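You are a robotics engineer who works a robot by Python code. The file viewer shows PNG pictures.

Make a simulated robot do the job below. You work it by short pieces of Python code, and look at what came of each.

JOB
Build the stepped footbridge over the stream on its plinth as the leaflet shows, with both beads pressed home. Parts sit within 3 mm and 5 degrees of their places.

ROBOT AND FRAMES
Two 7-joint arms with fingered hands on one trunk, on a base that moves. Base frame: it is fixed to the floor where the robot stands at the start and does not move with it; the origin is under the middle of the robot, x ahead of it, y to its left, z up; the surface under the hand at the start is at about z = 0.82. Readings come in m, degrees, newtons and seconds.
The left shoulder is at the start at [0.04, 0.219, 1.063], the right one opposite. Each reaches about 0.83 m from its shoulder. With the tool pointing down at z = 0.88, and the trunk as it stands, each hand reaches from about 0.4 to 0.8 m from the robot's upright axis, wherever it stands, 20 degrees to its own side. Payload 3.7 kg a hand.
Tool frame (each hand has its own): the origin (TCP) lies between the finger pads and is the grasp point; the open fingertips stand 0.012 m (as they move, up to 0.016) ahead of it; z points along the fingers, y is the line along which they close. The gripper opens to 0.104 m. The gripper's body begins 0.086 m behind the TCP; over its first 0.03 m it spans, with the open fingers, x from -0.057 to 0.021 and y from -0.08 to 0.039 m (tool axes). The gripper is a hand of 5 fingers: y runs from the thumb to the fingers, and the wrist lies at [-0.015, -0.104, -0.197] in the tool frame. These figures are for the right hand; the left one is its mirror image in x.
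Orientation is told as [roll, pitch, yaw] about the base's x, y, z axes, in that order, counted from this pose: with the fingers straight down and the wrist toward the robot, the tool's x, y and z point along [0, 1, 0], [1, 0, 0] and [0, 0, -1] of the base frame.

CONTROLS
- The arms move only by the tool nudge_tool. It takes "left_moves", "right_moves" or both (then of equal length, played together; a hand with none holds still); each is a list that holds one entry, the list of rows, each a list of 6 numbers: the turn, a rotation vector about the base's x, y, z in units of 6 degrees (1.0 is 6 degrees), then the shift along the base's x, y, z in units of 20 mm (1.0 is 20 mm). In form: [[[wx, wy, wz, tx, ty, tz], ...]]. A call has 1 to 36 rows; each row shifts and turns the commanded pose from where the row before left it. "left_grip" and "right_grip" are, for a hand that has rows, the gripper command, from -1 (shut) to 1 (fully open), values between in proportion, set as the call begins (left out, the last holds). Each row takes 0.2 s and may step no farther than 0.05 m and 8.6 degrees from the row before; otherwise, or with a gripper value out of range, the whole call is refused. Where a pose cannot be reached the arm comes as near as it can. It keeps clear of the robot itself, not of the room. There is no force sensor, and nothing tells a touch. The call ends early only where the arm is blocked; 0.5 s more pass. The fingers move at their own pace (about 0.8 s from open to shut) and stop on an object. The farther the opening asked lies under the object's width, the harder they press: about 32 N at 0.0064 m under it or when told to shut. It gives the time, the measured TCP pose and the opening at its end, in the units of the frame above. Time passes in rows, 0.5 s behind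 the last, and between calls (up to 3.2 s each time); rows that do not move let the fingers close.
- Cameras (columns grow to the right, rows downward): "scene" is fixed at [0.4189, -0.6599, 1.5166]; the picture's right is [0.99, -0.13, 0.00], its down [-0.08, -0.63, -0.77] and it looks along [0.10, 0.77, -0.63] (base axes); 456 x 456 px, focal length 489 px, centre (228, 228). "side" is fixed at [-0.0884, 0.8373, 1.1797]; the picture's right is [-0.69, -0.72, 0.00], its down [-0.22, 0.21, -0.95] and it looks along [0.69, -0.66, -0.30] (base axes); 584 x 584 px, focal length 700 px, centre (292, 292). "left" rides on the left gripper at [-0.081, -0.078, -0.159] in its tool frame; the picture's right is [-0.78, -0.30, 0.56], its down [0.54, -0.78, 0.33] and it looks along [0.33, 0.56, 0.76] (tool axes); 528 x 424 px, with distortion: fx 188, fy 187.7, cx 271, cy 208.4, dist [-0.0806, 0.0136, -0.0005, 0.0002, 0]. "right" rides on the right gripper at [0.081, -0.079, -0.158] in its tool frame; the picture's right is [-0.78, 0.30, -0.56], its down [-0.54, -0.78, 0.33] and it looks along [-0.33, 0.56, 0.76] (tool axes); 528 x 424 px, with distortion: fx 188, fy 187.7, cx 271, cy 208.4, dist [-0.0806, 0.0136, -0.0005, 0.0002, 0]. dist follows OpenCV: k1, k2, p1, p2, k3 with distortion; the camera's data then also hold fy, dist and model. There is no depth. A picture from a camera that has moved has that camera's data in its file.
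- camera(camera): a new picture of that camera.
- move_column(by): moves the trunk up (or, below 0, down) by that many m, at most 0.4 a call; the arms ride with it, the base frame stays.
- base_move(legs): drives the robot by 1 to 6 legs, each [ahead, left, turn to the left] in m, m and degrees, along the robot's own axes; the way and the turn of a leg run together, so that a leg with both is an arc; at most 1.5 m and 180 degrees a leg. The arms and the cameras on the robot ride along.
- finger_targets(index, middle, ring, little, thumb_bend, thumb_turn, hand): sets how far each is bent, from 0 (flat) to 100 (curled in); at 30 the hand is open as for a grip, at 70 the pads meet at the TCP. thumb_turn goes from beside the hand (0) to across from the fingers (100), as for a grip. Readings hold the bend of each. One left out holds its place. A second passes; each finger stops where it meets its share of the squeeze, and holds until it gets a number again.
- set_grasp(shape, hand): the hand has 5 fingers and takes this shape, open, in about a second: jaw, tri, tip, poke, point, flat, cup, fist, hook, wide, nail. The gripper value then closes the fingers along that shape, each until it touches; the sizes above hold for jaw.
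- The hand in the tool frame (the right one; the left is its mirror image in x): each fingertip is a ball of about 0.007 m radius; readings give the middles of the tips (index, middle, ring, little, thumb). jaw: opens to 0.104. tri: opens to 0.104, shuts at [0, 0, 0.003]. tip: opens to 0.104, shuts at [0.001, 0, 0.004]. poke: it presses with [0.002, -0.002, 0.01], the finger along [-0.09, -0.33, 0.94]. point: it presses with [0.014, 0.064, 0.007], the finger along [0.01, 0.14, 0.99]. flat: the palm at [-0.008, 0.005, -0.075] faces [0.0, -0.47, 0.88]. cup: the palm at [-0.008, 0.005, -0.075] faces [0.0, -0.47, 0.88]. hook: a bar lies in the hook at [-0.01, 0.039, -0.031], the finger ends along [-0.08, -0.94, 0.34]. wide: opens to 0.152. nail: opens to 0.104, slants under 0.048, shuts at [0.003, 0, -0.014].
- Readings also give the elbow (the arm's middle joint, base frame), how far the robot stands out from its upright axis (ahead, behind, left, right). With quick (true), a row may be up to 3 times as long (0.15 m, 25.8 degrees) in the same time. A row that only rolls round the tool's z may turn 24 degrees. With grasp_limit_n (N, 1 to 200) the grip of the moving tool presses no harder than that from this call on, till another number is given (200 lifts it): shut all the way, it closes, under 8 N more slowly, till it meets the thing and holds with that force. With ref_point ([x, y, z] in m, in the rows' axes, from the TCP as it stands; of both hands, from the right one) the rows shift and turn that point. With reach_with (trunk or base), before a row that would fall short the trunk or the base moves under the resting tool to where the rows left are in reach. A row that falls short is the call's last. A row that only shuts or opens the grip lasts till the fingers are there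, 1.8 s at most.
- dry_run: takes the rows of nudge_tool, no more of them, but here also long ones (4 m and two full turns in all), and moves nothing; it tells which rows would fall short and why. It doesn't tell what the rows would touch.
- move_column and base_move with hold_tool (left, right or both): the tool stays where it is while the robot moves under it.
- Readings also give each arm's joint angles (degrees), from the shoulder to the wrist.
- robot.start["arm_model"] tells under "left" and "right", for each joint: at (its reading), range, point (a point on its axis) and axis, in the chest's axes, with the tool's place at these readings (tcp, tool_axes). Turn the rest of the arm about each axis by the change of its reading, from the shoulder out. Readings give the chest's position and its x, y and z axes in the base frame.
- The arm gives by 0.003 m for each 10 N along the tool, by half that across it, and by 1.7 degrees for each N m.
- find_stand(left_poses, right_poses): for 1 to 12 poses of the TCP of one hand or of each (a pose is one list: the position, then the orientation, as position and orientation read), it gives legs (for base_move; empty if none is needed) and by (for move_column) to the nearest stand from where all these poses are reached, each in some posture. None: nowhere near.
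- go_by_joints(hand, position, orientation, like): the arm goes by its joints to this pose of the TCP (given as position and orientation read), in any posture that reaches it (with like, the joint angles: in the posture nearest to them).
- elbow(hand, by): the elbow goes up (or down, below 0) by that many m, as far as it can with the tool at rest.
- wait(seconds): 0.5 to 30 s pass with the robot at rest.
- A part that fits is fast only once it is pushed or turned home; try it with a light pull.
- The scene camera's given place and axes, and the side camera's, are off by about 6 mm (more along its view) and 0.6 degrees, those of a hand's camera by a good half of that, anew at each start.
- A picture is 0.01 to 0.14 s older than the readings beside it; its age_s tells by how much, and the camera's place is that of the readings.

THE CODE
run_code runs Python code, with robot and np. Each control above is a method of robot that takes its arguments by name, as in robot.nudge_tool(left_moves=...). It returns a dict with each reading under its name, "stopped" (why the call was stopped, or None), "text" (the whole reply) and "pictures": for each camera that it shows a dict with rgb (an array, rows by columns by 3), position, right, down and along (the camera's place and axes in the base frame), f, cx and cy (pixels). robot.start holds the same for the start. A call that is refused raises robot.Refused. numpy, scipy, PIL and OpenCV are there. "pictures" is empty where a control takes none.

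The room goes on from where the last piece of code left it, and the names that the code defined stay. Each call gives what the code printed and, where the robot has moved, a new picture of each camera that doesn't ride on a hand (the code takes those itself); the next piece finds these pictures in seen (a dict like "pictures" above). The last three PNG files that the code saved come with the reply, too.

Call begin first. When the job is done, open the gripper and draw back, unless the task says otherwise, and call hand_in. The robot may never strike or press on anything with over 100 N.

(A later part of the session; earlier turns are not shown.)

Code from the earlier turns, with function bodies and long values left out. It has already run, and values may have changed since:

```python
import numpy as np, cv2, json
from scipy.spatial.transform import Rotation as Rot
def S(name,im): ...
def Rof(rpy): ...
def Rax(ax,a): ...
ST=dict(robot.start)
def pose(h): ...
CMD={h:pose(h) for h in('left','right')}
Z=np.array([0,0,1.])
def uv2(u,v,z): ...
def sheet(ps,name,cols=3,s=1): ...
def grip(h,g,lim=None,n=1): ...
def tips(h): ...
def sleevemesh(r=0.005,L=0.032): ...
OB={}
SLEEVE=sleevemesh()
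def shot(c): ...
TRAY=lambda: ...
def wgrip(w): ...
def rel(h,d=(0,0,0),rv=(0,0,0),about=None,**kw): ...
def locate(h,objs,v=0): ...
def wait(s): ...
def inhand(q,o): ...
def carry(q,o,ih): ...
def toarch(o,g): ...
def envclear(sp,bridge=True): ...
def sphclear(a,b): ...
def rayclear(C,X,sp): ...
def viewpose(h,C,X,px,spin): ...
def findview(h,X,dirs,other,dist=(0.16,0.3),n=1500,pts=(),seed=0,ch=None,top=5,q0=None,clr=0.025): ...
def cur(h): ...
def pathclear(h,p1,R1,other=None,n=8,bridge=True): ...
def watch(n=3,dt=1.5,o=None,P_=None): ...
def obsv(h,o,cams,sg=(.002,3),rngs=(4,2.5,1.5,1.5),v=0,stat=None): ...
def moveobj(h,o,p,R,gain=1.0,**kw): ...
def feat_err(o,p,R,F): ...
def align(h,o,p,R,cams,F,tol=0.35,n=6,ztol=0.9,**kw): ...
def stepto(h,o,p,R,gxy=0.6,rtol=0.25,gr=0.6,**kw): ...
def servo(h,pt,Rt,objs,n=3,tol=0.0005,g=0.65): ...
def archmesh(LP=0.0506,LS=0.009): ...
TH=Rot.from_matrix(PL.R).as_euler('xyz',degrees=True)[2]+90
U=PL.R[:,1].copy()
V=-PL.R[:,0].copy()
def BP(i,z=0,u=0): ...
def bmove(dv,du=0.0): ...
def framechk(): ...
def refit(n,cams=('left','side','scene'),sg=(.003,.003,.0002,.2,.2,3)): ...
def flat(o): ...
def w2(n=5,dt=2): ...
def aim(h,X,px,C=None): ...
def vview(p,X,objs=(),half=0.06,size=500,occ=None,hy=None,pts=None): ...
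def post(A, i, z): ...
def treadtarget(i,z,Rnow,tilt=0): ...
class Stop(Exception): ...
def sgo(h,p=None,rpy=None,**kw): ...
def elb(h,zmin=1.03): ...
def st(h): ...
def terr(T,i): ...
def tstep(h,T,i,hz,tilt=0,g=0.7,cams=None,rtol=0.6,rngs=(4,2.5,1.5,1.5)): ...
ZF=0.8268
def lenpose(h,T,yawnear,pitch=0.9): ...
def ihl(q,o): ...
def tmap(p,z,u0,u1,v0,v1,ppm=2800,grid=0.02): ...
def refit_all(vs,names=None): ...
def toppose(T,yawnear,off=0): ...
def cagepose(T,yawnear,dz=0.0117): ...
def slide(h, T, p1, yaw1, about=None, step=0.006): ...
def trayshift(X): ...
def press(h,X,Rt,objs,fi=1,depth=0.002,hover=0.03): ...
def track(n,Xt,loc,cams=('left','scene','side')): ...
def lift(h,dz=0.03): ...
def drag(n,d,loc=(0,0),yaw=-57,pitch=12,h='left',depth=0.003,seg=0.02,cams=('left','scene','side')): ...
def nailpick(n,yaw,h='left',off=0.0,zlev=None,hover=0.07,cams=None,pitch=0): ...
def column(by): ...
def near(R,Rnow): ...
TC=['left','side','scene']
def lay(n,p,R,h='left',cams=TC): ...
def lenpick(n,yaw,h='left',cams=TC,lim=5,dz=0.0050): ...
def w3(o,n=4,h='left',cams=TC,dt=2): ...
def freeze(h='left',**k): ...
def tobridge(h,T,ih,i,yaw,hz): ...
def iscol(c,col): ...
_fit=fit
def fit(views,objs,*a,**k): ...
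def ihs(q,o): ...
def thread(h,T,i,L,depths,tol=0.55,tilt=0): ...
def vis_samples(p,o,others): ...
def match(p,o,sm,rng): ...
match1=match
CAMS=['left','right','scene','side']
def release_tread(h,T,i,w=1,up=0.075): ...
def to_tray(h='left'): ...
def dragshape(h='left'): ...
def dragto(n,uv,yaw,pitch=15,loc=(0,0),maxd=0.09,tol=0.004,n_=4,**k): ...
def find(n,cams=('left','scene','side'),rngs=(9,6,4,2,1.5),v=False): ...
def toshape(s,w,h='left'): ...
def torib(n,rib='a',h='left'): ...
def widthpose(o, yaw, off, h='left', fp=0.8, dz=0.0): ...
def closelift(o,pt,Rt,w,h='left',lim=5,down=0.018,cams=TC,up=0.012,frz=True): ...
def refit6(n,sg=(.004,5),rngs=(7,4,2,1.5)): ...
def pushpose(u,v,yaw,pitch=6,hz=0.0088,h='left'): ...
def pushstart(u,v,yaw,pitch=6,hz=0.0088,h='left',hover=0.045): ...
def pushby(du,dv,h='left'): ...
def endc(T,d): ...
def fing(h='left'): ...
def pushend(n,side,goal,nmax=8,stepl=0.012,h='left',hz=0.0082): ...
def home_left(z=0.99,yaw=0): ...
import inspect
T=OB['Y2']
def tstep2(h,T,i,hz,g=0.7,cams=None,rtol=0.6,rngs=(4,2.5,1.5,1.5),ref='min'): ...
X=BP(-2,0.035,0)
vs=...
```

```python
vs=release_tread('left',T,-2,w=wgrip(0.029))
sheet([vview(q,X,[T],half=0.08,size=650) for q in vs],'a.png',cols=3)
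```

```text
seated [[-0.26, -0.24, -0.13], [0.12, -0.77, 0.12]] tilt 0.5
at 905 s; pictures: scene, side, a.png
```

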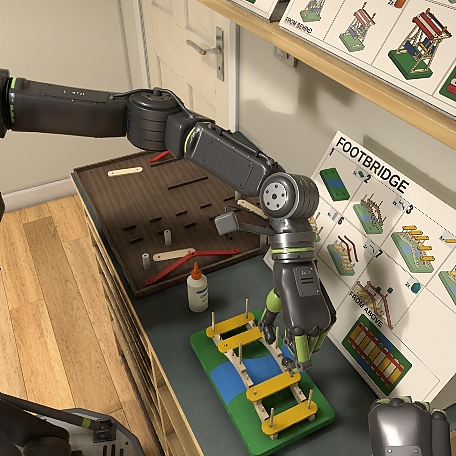

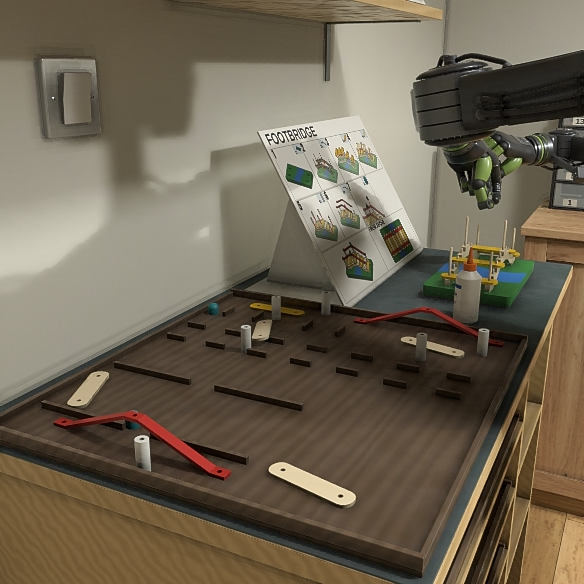

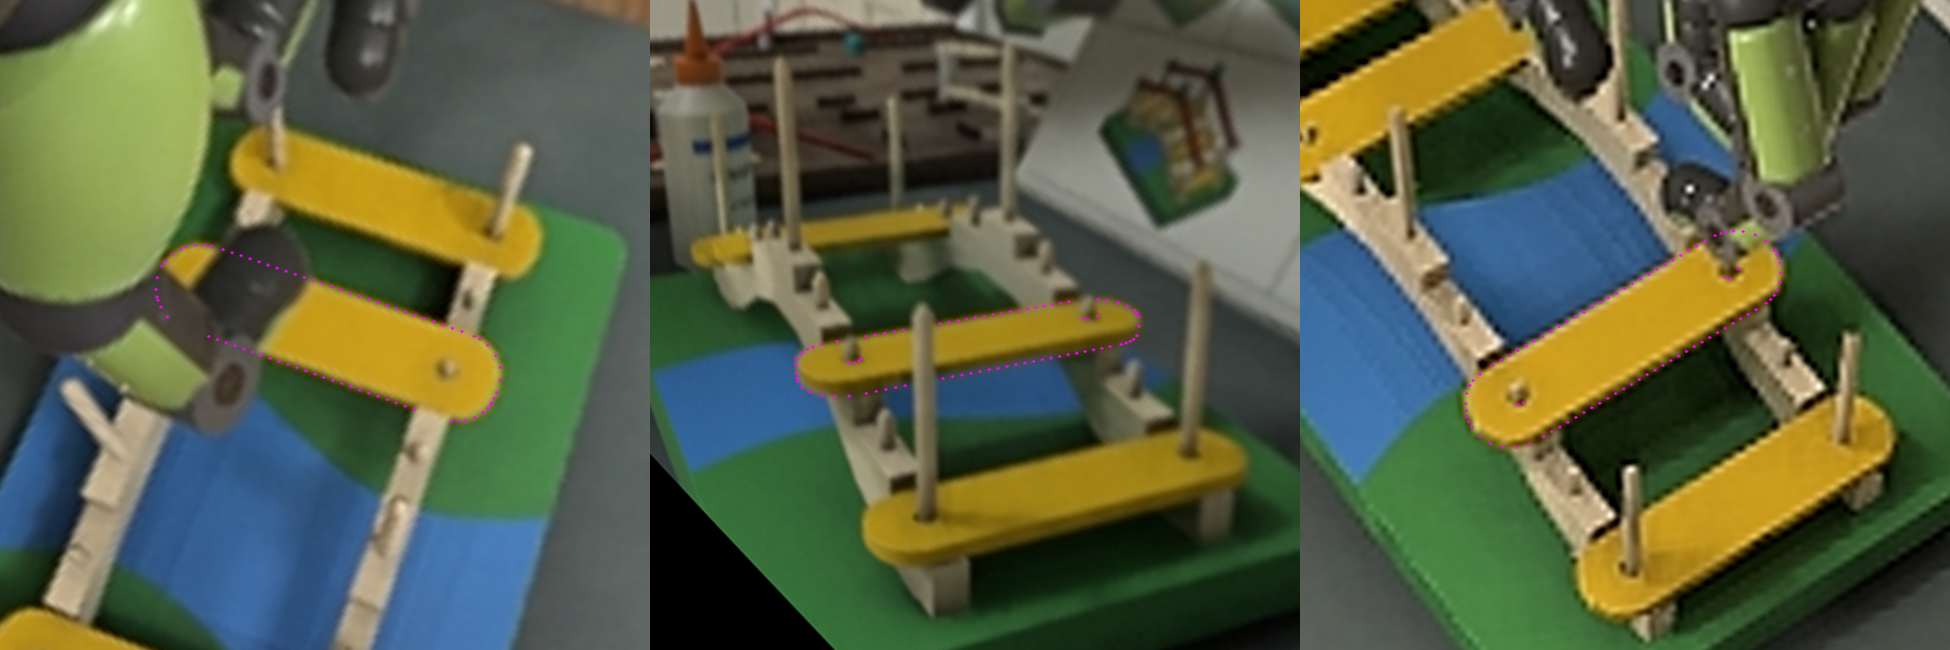

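```python
to_tray('left')
toshape('tip',0.104)
sgo('left',uv2(0.58,0.0,0.95),(0,0,TH)); st('left')
vs=[shot(c) for c in TC]; refit_all(vs)
q=vs[0]
S('a.png',tmap(q,ZF,0.46,0.78,-0.14,0.16,ppm=3200))
S('b.png',tmap(vs[2],ZF,0.30,0.80,-0.16,0.40,ppm=2200))
```

```text
left [0.44  0.206 0.994] elbow [0.1273, 0.4356, 1.2006] q [98.4, 83.5, -99.3, 133.7, 59.4, -65.8, 56.8] clear (np.float64(0.114), 'tray')
left [0.548 0.192 0.954] elbow [0.2455, 0.3859, 1.2019] q [93.6, 60.5, -102.7, 112.2, 50.5, -70.5, 80.0] clear (np.float64(0.063), 'shelf')
N1 uv 0.7237 0.2769 0.8268 [ -0.    0.  132.1] | N2 uv 0.6341 0.0338 0.8318 [ 10.3  -4.5 133.7] | N3 uv 0.4129 -0.0259 0.8268 [   0.     0.  -173.1] | N4 uv 0.4171 0.3326 0.8268 [  -0.     0.  -172.7] | Y3 uv 0.6625 -0.061 0.8268 [   0.     0.  -160.7] |
at 914 s; pictures: scene, side, a.png, b.png
```

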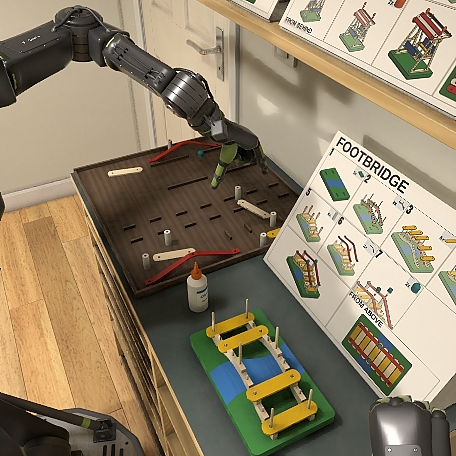

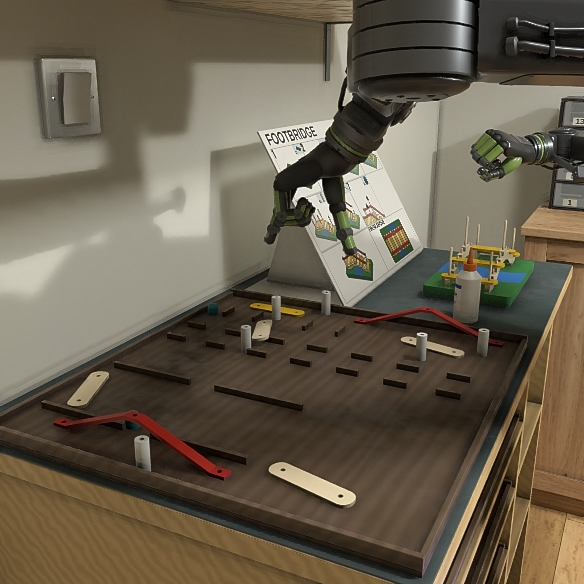

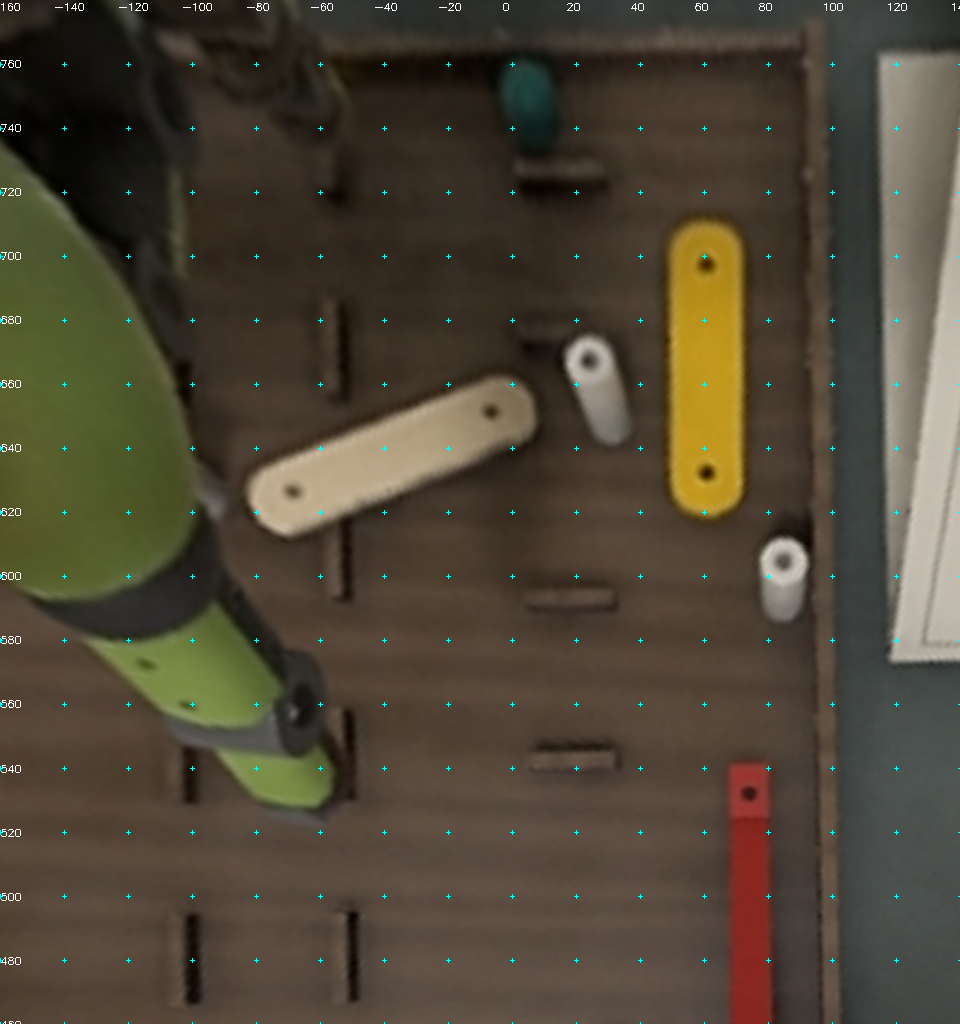

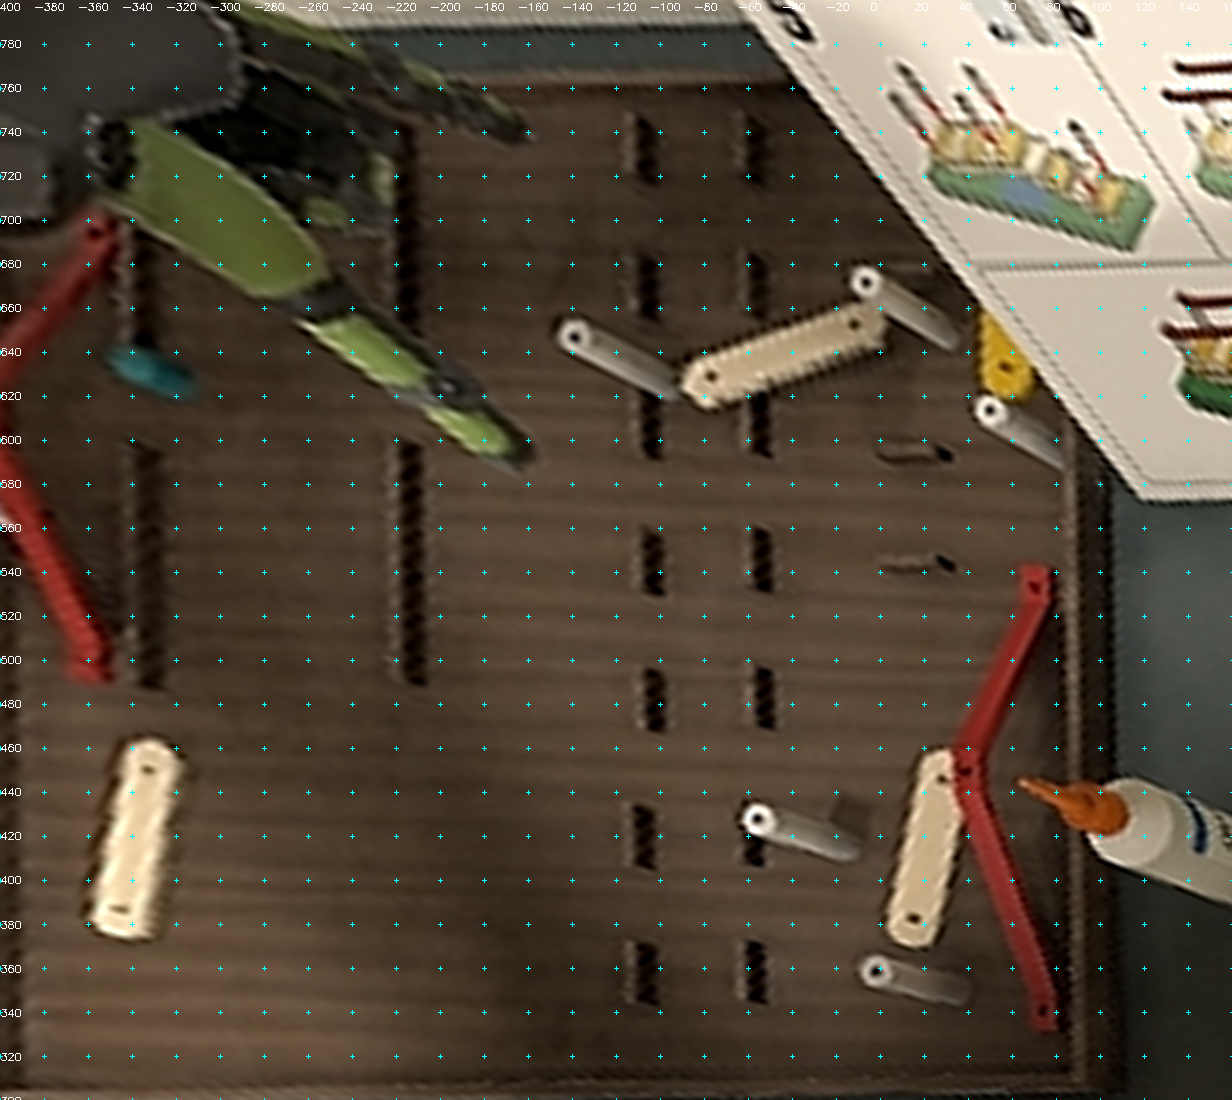

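```python
toshape('tri',0.034)
print((tips('left')*1000).round(1), ST['left_gripper_width'])
o=OB['S4']; print(type(o), [k for k in o.__dict__], o.col, o.R)
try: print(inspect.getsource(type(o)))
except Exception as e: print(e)
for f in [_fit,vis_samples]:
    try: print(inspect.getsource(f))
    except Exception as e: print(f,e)
sgo('left',uv2(0.4156,0.016,0.90),(0,0,TH)); st('left')
vs=[shot(c) for c in TC]
fit(vs,TRAY()+[o],{o:[.003,.003,.003,.001,.001,.001]},v=1); print(o.p@U,o.p@V,o.p[2]-ZF)
sheet([vview(q,o.p+0.016*Z,[o],half=0.035,size=600) for q in vs],'a.png')
```

```text
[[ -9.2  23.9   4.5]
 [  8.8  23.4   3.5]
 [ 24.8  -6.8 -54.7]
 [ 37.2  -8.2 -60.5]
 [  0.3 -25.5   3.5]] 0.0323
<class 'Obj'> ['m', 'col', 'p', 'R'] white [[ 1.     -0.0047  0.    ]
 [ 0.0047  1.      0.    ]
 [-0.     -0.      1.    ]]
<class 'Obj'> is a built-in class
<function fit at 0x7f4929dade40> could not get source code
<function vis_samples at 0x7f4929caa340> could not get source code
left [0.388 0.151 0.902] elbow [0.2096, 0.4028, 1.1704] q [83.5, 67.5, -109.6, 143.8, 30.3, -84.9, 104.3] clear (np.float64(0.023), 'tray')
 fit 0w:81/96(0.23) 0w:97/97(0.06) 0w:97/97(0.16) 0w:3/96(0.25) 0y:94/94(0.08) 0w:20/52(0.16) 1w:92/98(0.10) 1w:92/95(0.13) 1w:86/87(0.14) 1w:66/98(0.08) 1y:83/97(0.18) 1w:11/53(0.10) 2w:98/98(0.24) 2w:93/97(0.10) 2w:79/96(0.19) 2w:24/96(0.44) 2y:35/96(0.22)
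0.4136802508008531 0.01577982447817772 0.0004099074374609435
at 922 s; pictures: scene, side, a.png
```

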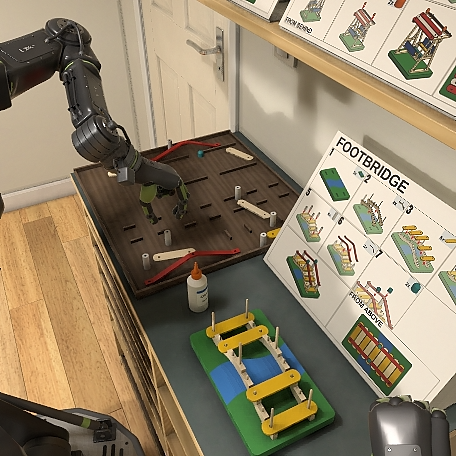

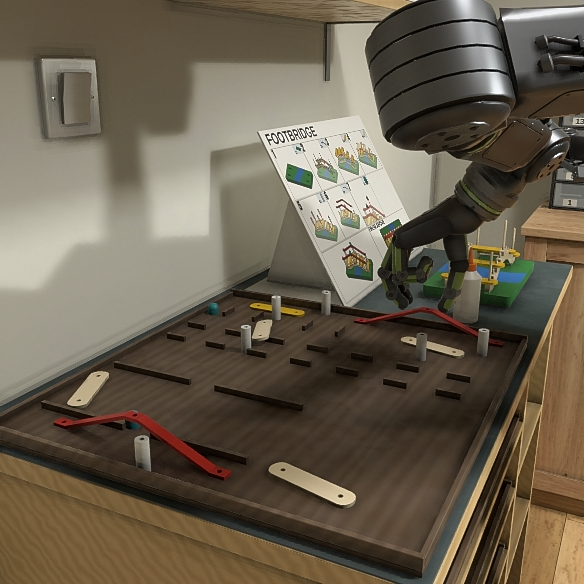

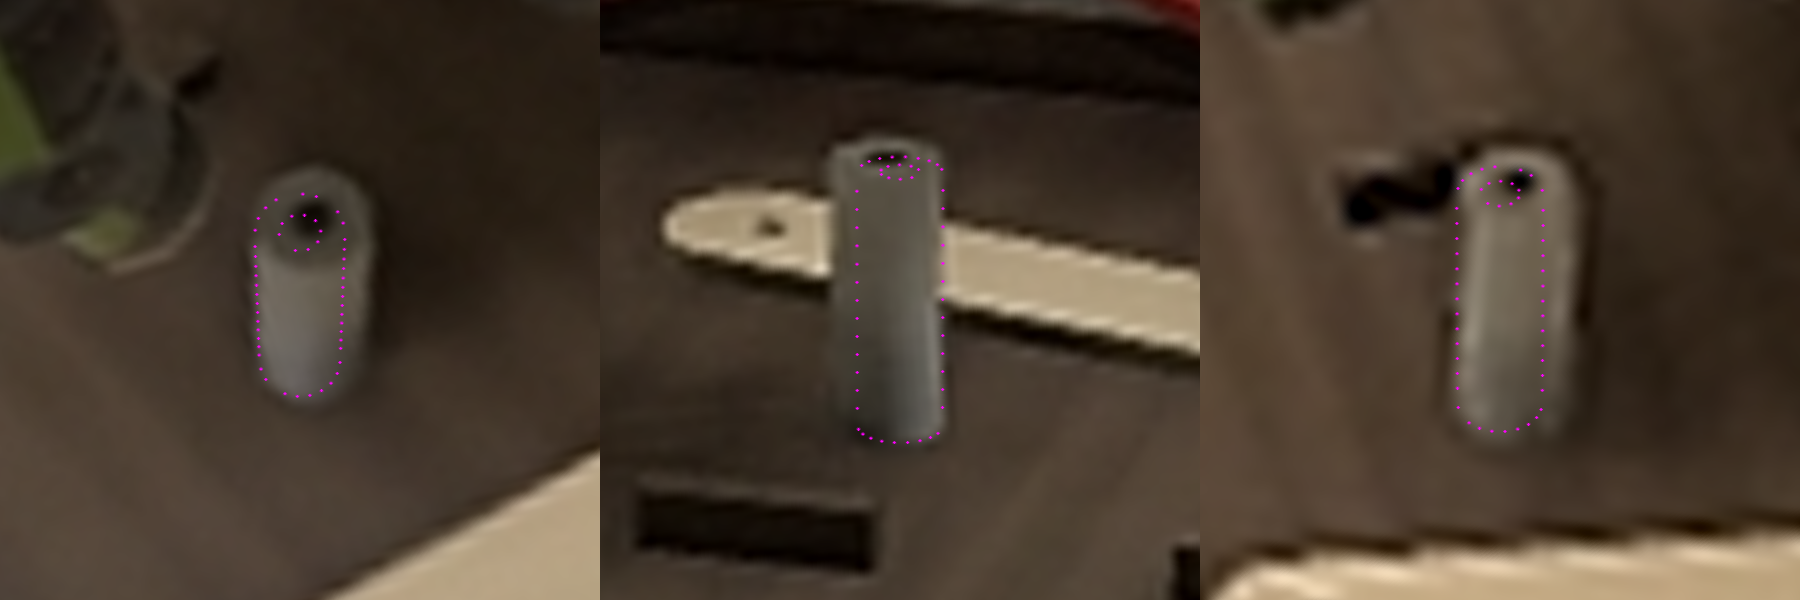

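```python
import types
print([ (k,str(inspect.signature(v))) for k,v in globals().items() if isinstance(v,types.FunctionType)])
print(type(SLEEVE), SLEEVE.__dict__.keys() if hasattr(SLEEVE,'__dict__') else SLEEVE.keys())
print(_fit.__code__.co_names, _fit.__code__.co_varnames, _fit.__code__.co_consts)
```

```text
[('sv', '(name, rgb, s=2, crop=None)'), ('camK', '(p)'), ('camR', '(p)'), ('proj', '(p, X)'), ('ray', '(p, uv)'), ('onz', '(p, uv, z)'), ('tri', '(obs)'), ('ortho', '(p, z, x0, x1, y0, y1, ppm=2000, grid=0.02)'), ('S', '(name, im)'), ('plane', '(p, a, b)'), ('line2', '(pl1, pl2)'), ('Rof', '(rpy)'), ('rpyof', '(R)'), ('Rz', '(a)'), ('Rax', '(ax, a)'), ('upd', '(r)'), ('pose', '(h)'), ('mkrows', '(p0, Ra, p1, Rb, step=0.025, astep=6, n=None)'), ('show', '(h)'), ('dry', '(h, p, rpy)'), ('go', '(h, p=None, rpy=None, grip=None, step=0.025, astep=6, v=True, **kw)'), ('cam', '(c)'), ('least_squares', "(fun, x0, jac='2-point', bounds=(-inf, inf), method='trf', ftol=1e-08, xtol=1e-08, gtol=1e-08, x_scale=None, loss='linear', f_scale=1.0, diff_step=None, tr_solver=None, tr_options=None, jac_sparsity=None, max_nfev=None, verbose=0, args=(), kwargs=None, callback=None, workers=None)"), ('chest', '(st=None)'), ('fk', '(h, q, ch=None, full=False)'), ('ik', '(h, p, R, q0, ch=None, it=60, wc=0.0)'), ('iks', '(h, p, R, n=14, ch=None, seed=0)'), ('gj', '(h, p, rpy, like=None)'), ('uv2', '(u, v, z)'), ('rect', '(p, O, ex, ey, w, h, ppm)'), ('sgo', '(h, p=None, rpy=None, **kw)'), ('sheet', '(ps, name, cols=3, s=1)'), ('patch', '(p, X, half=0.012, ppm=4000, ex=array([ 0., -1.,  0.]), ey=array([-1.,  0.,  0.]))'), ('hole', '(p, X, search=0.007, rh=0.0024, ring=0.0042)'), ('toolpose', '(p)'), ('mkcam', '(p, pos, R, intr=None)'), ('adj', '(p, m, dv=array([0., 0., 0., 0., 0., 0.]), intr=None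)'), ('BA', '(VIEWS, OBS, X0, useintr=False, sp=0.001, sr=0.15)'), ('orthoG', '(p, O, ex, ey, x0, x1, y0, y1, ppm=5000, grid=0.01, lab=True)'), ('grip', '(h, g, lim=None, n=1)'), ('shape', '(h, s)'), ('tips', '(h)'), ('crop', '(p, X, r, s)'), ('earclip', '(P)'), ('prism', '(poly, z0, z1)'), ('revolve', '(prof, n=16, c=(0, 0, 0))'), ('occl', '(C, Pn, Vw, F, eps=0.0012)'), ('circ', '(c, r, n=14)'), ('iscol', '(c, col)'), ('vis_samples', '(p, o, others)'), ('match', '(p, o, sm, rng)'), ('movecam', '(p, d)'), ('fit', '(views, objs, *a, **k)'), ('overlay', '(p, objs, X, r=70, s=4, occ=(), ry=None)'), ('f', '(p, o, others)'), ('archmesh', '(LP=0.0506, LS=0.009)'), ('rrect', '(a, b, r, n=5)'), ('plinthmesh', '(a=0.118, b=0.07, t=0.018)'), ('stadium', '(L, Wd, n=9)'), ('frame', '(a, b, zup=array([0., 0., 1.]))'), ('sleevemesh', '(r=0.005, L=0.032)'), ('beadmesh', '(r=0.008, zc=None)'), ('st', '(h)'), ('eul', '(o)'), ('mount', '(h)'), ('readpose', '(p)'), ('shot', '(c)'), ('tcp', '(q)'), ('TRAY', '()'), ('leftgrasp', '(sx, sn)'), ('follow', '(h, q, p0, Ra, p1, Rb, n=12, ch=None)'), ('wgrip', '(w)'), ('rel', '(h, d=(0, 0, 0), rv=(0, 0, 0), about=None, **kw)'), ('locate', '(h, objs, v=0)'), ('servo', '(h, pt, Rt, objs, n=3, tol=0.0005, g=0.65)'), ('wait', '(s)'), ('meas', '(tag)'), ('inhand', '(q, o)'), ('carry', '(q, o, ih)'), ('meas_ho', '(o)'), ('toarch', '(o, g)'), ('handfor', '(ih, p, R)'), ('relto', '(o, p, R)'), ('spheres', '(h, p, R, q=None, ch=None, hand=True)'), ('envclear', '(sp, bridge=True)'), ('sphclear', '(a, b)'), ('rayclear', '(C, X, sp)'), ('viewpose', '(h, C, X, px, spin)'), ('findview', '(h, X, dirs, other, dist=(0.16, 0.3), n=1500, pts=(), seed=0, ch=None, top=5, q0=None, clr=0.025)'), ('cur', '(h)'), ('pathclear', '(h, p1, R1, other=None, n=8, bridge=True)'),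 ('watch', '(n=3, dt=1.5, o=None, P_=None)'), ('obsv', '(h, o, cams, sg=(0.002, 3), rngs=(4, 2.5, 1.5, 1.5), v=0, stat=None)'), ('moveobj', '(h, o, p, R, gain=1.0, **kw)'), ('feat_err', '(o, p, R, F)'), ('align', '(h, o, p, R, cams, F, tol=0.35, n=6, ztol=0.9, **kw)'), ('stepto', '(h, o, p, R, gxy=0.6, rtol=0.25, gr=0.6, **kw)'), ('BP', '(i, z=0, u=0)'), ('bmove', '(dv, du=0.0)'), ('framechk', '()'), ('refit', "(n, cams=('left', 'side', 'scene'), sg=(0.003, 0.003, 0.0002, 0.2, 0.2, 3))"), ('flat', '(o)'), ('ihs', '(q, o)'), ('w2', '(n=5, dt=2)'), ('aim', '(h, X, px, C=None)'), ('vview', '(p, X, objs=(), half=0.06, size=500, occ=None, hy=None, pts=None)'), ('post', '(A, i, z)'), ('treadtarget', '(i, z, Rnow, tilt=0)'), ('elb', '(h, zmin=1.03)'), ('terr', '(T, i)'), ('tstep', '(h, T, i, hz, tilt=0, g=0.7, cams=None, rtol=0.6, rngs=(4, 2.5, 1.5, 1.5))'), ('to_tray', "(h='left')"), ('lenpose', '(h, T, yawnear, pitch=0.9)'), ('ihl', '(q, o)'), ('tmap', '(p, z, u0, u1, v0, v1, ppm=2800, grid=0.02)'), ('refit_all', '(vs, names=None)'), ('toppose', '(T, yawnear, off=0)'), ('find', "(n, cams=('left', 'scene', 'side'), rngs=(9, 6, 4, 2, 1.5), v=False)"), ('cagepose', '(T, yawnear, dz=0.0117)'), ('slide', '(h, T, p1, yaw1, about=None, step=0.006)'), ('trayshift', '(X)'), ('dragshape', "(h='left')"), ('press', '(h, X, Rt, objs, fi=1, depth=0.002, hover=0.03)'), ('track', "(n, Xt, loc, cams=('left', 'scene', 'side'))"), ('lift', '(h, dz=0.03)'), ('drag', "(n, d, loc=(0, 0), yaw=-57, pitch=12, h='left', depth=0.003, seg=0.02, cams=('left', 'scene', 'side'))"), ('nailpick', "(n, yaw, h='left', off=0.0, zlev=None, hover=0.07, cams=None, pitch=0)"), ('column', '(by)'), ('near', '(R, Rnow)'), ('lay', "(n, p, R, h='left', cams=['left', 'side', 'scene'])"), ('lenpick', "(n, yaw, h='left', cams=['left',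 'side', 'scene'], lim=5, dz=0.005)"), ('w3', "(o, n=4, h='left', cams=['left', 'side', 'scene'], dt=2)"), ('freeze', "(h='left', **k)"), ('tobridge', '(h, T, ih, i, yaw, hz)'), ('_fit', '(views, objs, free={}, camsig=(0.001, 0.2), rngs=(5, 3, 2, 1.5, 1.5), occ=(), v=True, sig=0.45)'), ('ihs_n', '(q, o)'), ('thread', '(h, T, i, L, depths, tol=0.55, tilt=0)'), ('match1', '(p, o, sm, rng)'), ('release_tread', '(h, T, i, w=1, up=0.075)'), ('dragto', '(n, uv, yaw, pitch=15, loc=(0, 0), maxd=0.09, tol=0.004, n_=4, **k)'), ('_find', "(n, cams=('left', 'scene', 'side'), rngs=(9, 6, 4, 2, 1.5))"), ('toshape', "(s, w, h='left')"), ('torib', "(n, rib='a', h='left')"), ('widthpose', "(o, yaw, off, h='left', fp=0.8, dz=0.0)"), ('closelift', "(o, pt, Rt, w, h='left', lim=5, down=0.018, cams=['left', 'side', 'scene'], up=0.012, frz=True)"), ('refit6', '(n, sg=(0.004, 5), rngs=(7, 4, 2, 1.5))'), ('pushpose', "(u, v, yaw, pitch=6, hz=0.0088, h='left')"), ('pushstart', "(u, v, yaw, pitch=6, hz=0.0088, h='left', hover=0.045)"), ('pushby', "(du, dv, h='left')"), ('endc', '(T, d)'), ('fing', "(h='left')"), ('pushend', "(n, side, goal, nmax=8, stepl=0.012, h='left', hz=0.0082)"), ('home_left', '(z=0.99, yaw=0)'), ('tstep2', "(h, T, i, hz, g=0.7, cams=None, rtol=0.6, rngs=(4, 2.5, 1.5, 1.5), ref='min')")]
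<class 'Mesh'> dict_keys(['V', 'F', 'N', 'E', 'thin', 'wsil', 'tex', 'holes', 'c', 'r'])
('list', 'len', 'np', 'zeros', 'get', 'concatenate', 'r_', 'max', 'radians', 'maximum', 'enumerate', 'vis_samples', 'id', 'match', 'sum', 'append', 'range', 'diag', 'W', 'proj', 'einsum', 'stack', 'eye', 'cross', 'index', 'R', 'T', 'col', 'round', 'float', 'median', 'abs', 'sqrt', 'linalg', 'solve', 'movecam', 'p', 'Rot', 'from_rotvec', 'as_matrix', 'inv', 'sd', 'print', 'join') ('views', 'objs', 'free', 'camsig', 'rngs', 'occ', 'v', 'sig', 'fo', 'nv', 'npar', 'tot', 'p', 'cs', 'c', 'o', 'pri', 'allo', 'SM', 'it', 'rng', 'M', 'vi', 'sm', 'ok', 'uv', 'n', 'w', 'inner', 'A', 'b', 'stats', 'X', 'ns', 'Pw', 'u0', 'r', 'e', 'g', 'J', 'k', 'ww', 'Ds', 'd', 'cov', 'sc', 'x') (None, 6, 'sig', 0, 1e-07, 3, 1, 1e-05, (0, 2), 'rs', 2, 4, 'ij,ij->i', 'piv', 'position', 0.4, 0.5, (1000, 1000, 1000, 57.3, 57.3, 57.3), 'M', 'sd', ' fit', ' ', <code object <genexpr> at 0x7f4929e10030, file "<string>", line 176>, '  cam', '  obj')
at 922 s; pictures: none, as the robot has not moved
```

```python
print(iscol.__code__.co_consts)
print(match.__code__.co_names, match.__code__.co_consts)
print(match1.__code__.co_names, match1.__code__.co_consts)
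SLEEVE=sleevemesh(0.0065,0.034)
SL=[OB['S%d'%k] for k in range(1,7)]
for s in SL: s.m=SLEEVE; s.p[2]=ZF; s.R=np.eye(3)
o.p=uv2(0.4145,0.0145,ZF)
fit(vs,TRAY()+SL,{s:[.003,.003,.001,.001,.001,.001] for s in SL},v=1,rngs=(3,2,1.5,1.5))
for s in SL: print(round(s.p@U,4),round(s.p@V,4),round(s.p[2]-ZF,4))
sheet([vview(q,s.p+0.016*Z,[s],half=0.03,size=320) for q in vs for s in SL],'a.png',cols=6)
```

```text
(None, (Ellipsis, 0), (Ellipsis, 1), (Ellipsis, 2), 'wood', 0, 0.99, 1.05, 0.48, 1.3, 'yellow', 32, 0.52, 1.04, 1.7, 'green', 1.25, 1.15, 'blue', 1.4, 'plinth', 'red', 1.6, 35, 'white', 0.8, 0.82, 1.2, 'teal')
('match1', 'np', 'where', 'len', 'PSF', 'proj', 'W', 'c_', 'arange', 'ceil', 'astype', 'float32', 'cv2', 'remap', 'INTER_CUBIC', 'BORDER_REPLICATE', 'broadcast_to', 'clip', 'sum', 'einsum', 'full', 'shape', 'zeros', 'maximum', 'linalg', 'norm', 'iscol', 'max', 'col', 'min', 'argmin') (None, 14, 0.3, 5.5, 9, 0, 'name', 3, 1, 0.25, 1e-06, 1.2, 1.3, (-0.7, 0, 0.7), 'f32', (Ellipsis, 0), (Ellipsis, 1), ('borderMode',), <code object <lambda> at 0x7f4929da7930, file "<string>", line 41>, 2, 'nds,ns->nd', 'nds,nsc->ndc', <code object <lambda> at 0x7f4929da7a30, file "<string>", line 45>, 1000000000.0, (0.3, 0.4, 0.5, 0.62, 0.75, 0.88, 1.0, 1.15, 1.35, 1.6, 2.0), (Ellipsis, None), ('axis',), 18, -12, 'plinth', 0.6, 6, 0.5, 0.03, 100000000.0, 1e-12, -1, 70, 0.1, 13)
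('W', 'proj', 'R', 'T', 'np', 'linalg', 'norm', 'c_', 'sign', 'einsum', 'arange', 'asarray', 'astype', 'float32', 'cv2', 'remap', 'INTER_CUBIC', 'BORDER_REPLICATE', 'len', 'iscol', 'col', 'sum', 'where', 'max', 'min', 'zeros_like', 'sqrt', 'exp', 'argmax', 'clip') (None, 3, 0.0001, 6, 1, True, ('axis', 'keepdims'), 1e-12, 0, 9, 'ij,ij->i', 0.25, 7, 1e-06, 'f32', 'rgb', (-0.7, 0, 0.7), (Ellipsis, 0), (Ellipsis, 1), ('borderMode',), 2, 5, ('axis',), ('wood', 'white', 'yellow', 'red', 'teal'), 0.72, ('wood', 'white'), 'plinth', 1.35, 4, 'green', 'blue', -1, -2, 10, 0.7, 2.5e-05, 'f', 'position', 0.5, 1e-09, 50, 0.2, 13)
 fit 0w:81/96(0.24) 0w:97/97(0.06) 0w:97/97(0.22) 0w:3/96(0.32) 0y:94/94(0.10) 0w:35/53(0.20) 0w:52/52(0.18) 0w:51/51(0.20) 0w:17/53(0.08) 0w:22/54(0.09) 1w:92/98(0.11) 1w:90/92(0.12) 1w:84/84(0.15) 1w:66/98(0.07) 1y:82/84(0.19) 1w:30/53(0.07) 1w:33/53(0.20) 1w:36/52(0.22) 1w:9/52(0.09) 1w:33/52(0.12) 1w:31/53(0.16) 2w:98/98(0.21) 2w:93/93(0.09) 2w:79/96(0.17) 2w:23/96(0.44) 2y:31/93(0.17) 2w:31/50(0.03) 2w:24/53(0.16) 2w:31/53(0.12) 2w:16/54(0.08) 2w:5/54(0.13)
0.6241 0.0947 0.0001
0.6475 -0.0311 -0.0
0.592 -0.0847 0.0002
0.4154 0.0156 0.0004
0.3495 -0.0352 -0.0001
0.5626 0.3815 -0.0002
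at 922 s; pictures: a.png
```

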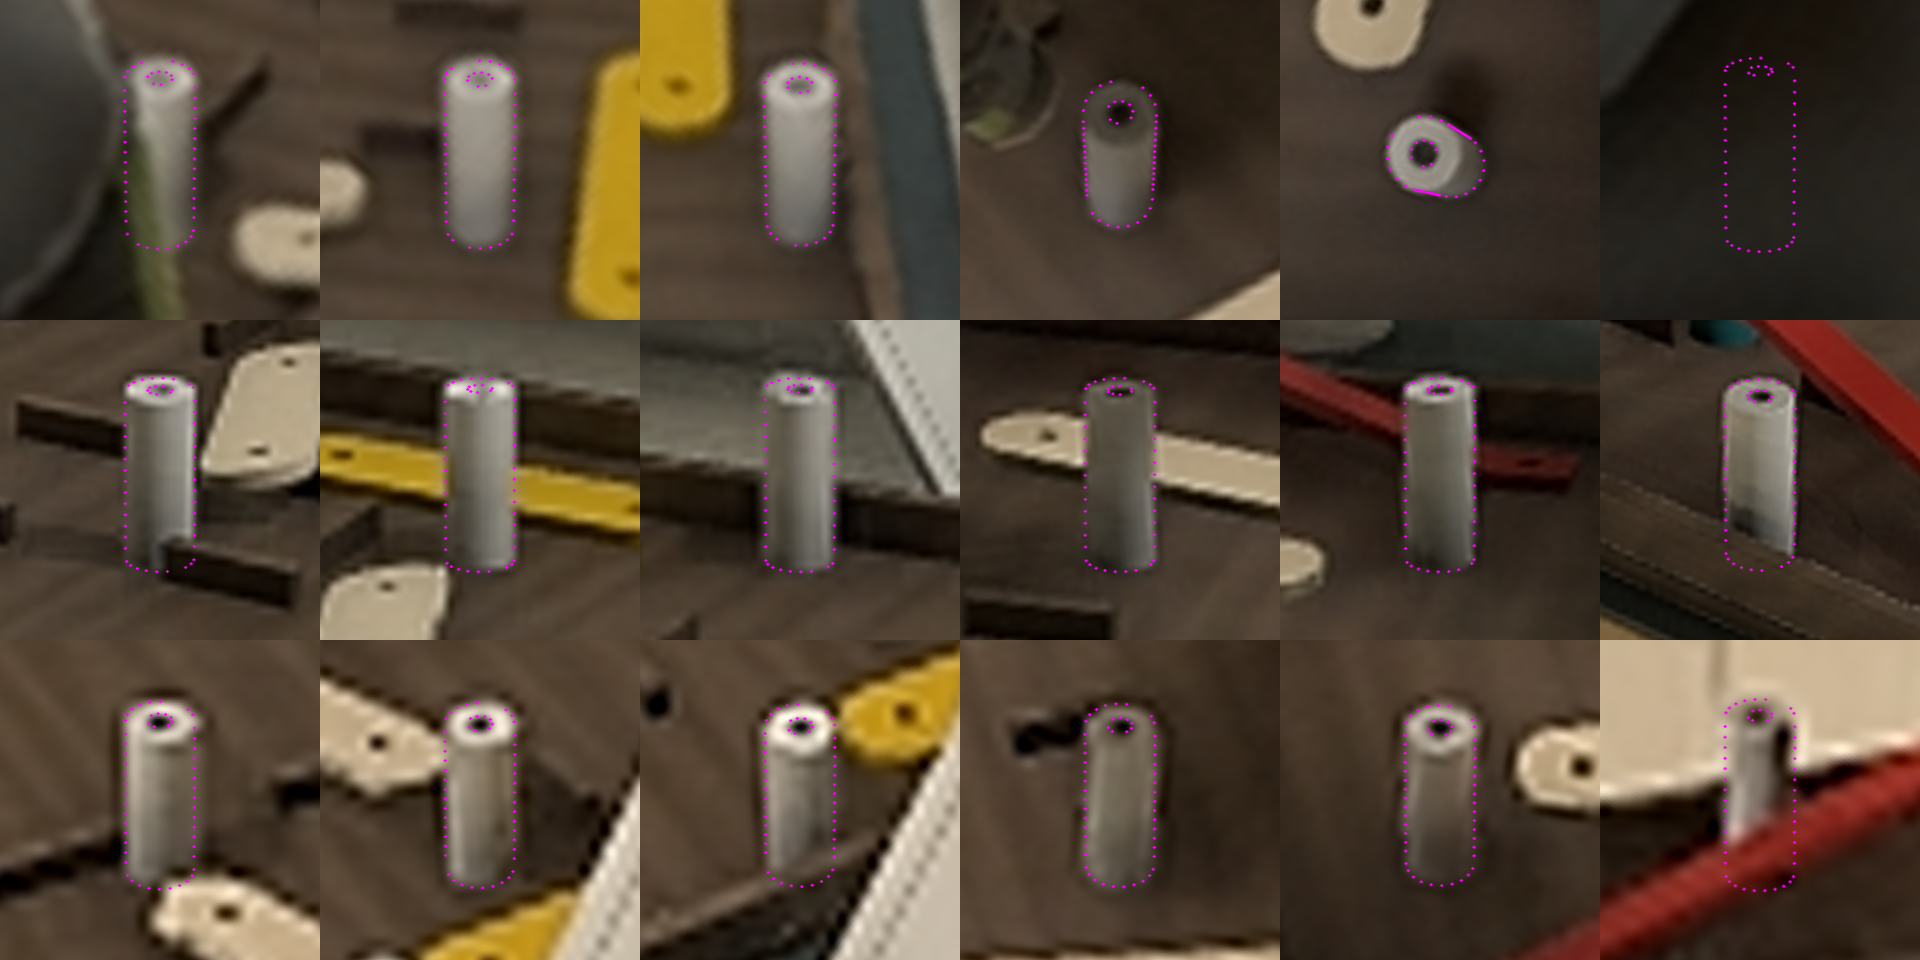

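```python
_iscol=iscol
def iscol(c,col):
    if col=='white':
        c=np.asarray(c,float); r,g,b=c[...,0],c[...,1],c[...,2]
        return (g>45)&(b>0.68*g)&(r>0.85*g)&(r<1.2*g)&(b<1.2*g)
    return _iscol(c,col)
SC={'left':np.array([0.0,0.0003,0.004]),'right':np.array([0.0,0.0003,0.004])}
def sinfo(q,o):
    ih=inhand(q,o); ax=ih[1][:,2]; c=ih[0]+ax*0.026
    return 'grip pt',(c*1000).round(1),'axis deg',np.degrees(ax[:2]).round(1)
def sfit(o,cams,stat,sg=(.002,4),rngs=(4,2.5,1.5,1.5),v=0):
    vs=[shot(c) for c in cams]
    fit(vs,[o]+stat,{o:[sg[0]]*3+[sg[1],sg[1],0.001]},v=v,rngs=rngs); return vs
def sleevepick(n,yaw,h='left',zg=0.026,roll=0,pitch=0,w0=0.028,lim=4,cams=TC,hover=0.06):
    o=OB[n]; toshape('tri',w0,h); Rt=Rof([roll,pitch,yaw]); ref=TRAY()
    f=lambda: o.p+zg*Z-Rt@SC[h]
    sgo(h,f()+hover*Z,Rt); sgo(h,f()+0.028*Z,Rt,step=0.012)
    vs=[shot(c) for c in cams]; fit(vs,ref+[o],{o:[.002,.002,.00001,.001,.001,.001]},v=0,rngs=(4,2.5,1.5)); pt=f()
    servo(h,pt+0.028*Z,Rt,ref+[o],1,0.001); rel(h,(0,0,-0.028),step=0.007,v=False); servo(h,pt,Rt,ref+[o],3,0.0005)
    grip(h,wgrip(0.018)); grip(h,wgrip(0.002),lim=lim); wait(1); print('  w',ST[h+'_gripper_width'],(tips(h)[[0,1,4]]*1000).round(1).tolist())
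    vs=sfit(o,cams,ref); ih=inhand(vs[0],o); print('  ',*sinfo(vs[0],o))
    rel(h,(0,0,0.010),step=0.005,v=False); carry(locate(h,ref),o,ih); vs=sfit(o,cams,ref,rngs=(6,4,2,1.5)); print('  lifted',ST[h+'_gripper_width'],*sinfo(vs[0],o),'z',round((o.p[2]-ZF)*1000,1))
    return vs
o=OB['S4']
vs=sleevepick('S4',TH)
sheet([vview(q,o.p+0.016*Z,[o],half=0.045,size=600) for q in vs],'a.png')
```

```text
Traceback (most recent call last):
  File "code111", line 25, in <module>
    vs=sleevepick('S4',TH)
  File "code111", line 17, in sleevepick
    sgo(h,f()+hover*Z,Rt); sgo(h,f()+0.028*Z,Rt,step=0.012)
    ~~~^^^^^^^^^^^^^^^^^^
  File "code57", line 9, in sgo
    if 'would fall short' in t: raise Stop(t.split('\n')[0])
                                ^^^^^^^^^^^^^^^^^^^^^^^^^^^^
Stop: left hand would fall short: row 1 (row 1: joint 4 at its end (1 is at the shoulder); short by 0.014 m and 0.0 degrees; the last pose is in reach with the trunk moved by -0.2 m; with reach_with the robot looks for a place from which the rows are in reach)
at 925 s; pictures: scene, side
```

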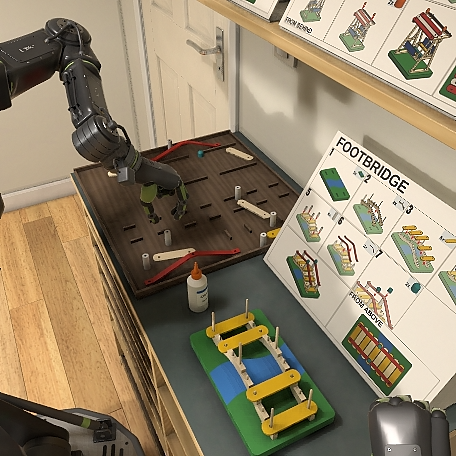

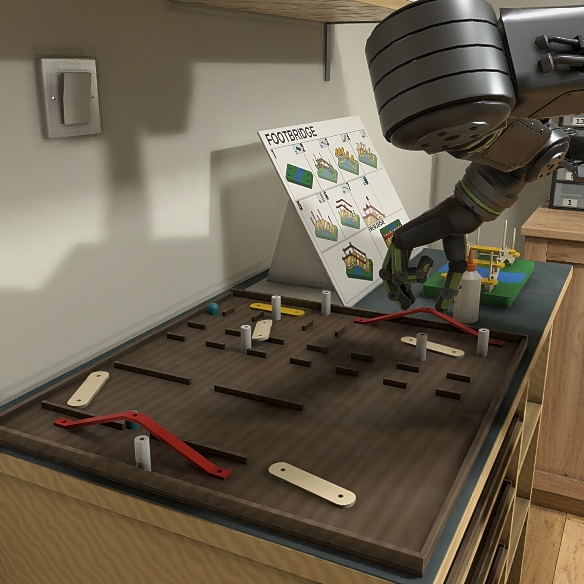

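```python
sgo('left',uv2(0.44,0.016,0.905),(0,0,-20)); sgo('left',uv2(0.42,0.016,0.915),(0,0,-71)); st('left')
vs=sleevepick('S4',-71)
sheet([vview(q,o.p+0.016*Z,[o],half=0.045,size=600) for q in vs],'a.png')
```

```text
left [0.392 0.153 0.918] elbow [0.1423, 0.4273, 1.1903] q [91.9, 80.7, -108.2, 120.6, 107.4, -45.1, -43.5] clear (np.float64(0.038), 'tray')
  servo 1 err mm [-0.2   0.56 -0.84] deg [ 0.12 -0.05 -0.  ] sd [0.21 0.21 0.41]
  servo 3 err mm [0.19 0.54 0.99] deg [ 0.17  0.07 -0.06] sd [0.22 0.17 0.35]
  w 0.004 [[-8.1, 9.7, 4.0], [8.9, 8.9, 4.3], [0.7, -10.3, 4.0]]
   grip pt [0.5 1.1 3.4] axis deg [0.7 0.5]
  lifted 0.004 grip pt [0.4 1.1 3.5] axis deg [1.2 1.3] z 10.3
at 941 s; pictures: scene, side, a.png
```

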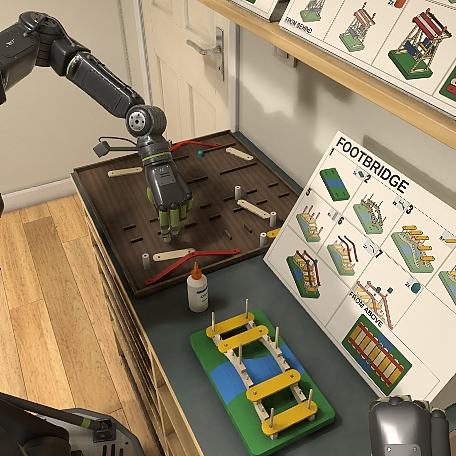

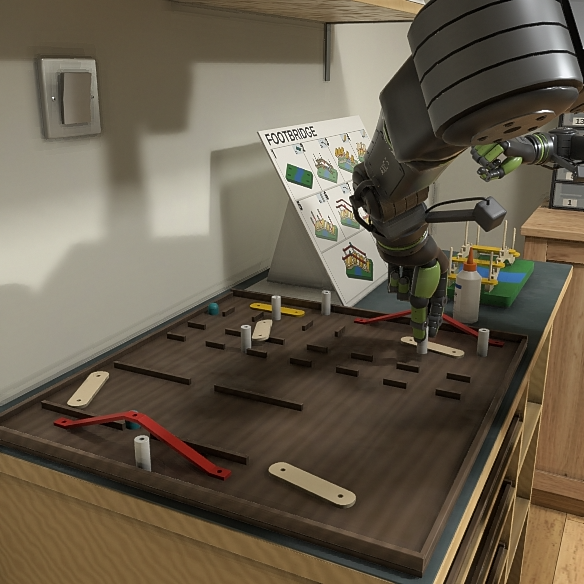

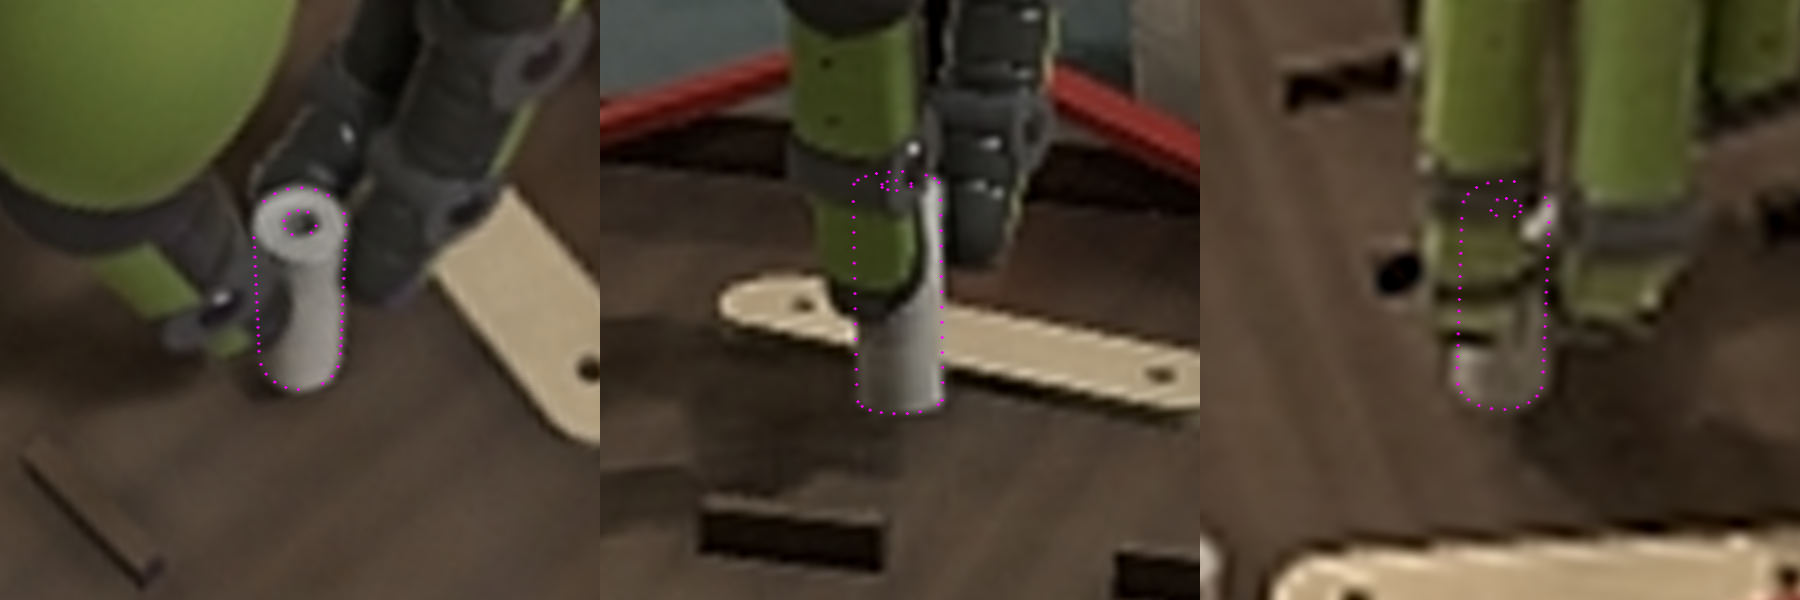

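```python
def supright(o):
    ax=o.R[:,2]; c=np.cross(ax,Z); a=np.degrees(np.arcsin(np.linalg.norm(c)))
    return (Rax(c,a) if a>1e-6 else np.eye(3))@o.R
def sleeveput(n,u,v,yaw=None,h='left',zt=0.91,cams=TC):
    o=OB[n]; ref=TRAY(); ih=inhand(locate(h,ref),o); p,R=CMD[h]; sgo(h,np.r_[p[:2],zt],R,step=0.012)
    Rt=R if yaw is None else Rof([0,0,yaw]); tgt=uv2(u,v,ZF); ph=tgt-Rt@ih[0]
    sgo(h,np.r_[ph[:2],zt],Rt,astep=4); sgo(h,ph+0.012*Z,Rt,step=0.012)
    carry(locate(h,ref),o,ih); vs=sfit(o,cams,ref,sg=(.003,6),rngs=(6,4,2,1.5)); print('  ',*sinfo(vs[0],o))
    moveobj(h,o,tgt+0.003*Z,supright(o),step=0.006); vs=sfit(o,cams,ref); print('  z',round((o.p[2]-ZF)*1000,1),'axis',np.degrees(o.R[:2,2]).round(1))
    rel(h,(0,0,ZF-0.0004-o.p[2]),v=False); grip(h,wgrip(0.012),lim=7); grip(h,wgrip(0.028),lim=200); rel(h,(0,0,0.03),step=0.01,v=False)
    o.p[2]=ZF; o.R=np.eye(3); vs=sfit(o,cams,ref); print('  put',round(o.p@U,4),round(o.p@V,4),round(o.p[2]-ZF,4),'axis',np.degrees(o.R[:2,2]).round(1)); o.p[2]=ZF; o.R=np.eye(3); rel(h,(0,0,0.03),step=0.015,v=False)
    return vs
vs=sleeveput('S4',0.40,0.185)
sheet([vview(q,o.p+0.016*Z,[o],half=0.045,size=600) for q in vs],'a.png')
```

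```text
grip pt [0.5 0.6 2.9] axis deg [-0.4 -0.3]
  z 3.3 axis [ 0.5 -0.6]
  put 0.401 0.1857 0.0001 axis [-0.6  0.1]
at 953 s; pictures: scene, side, a.png
```

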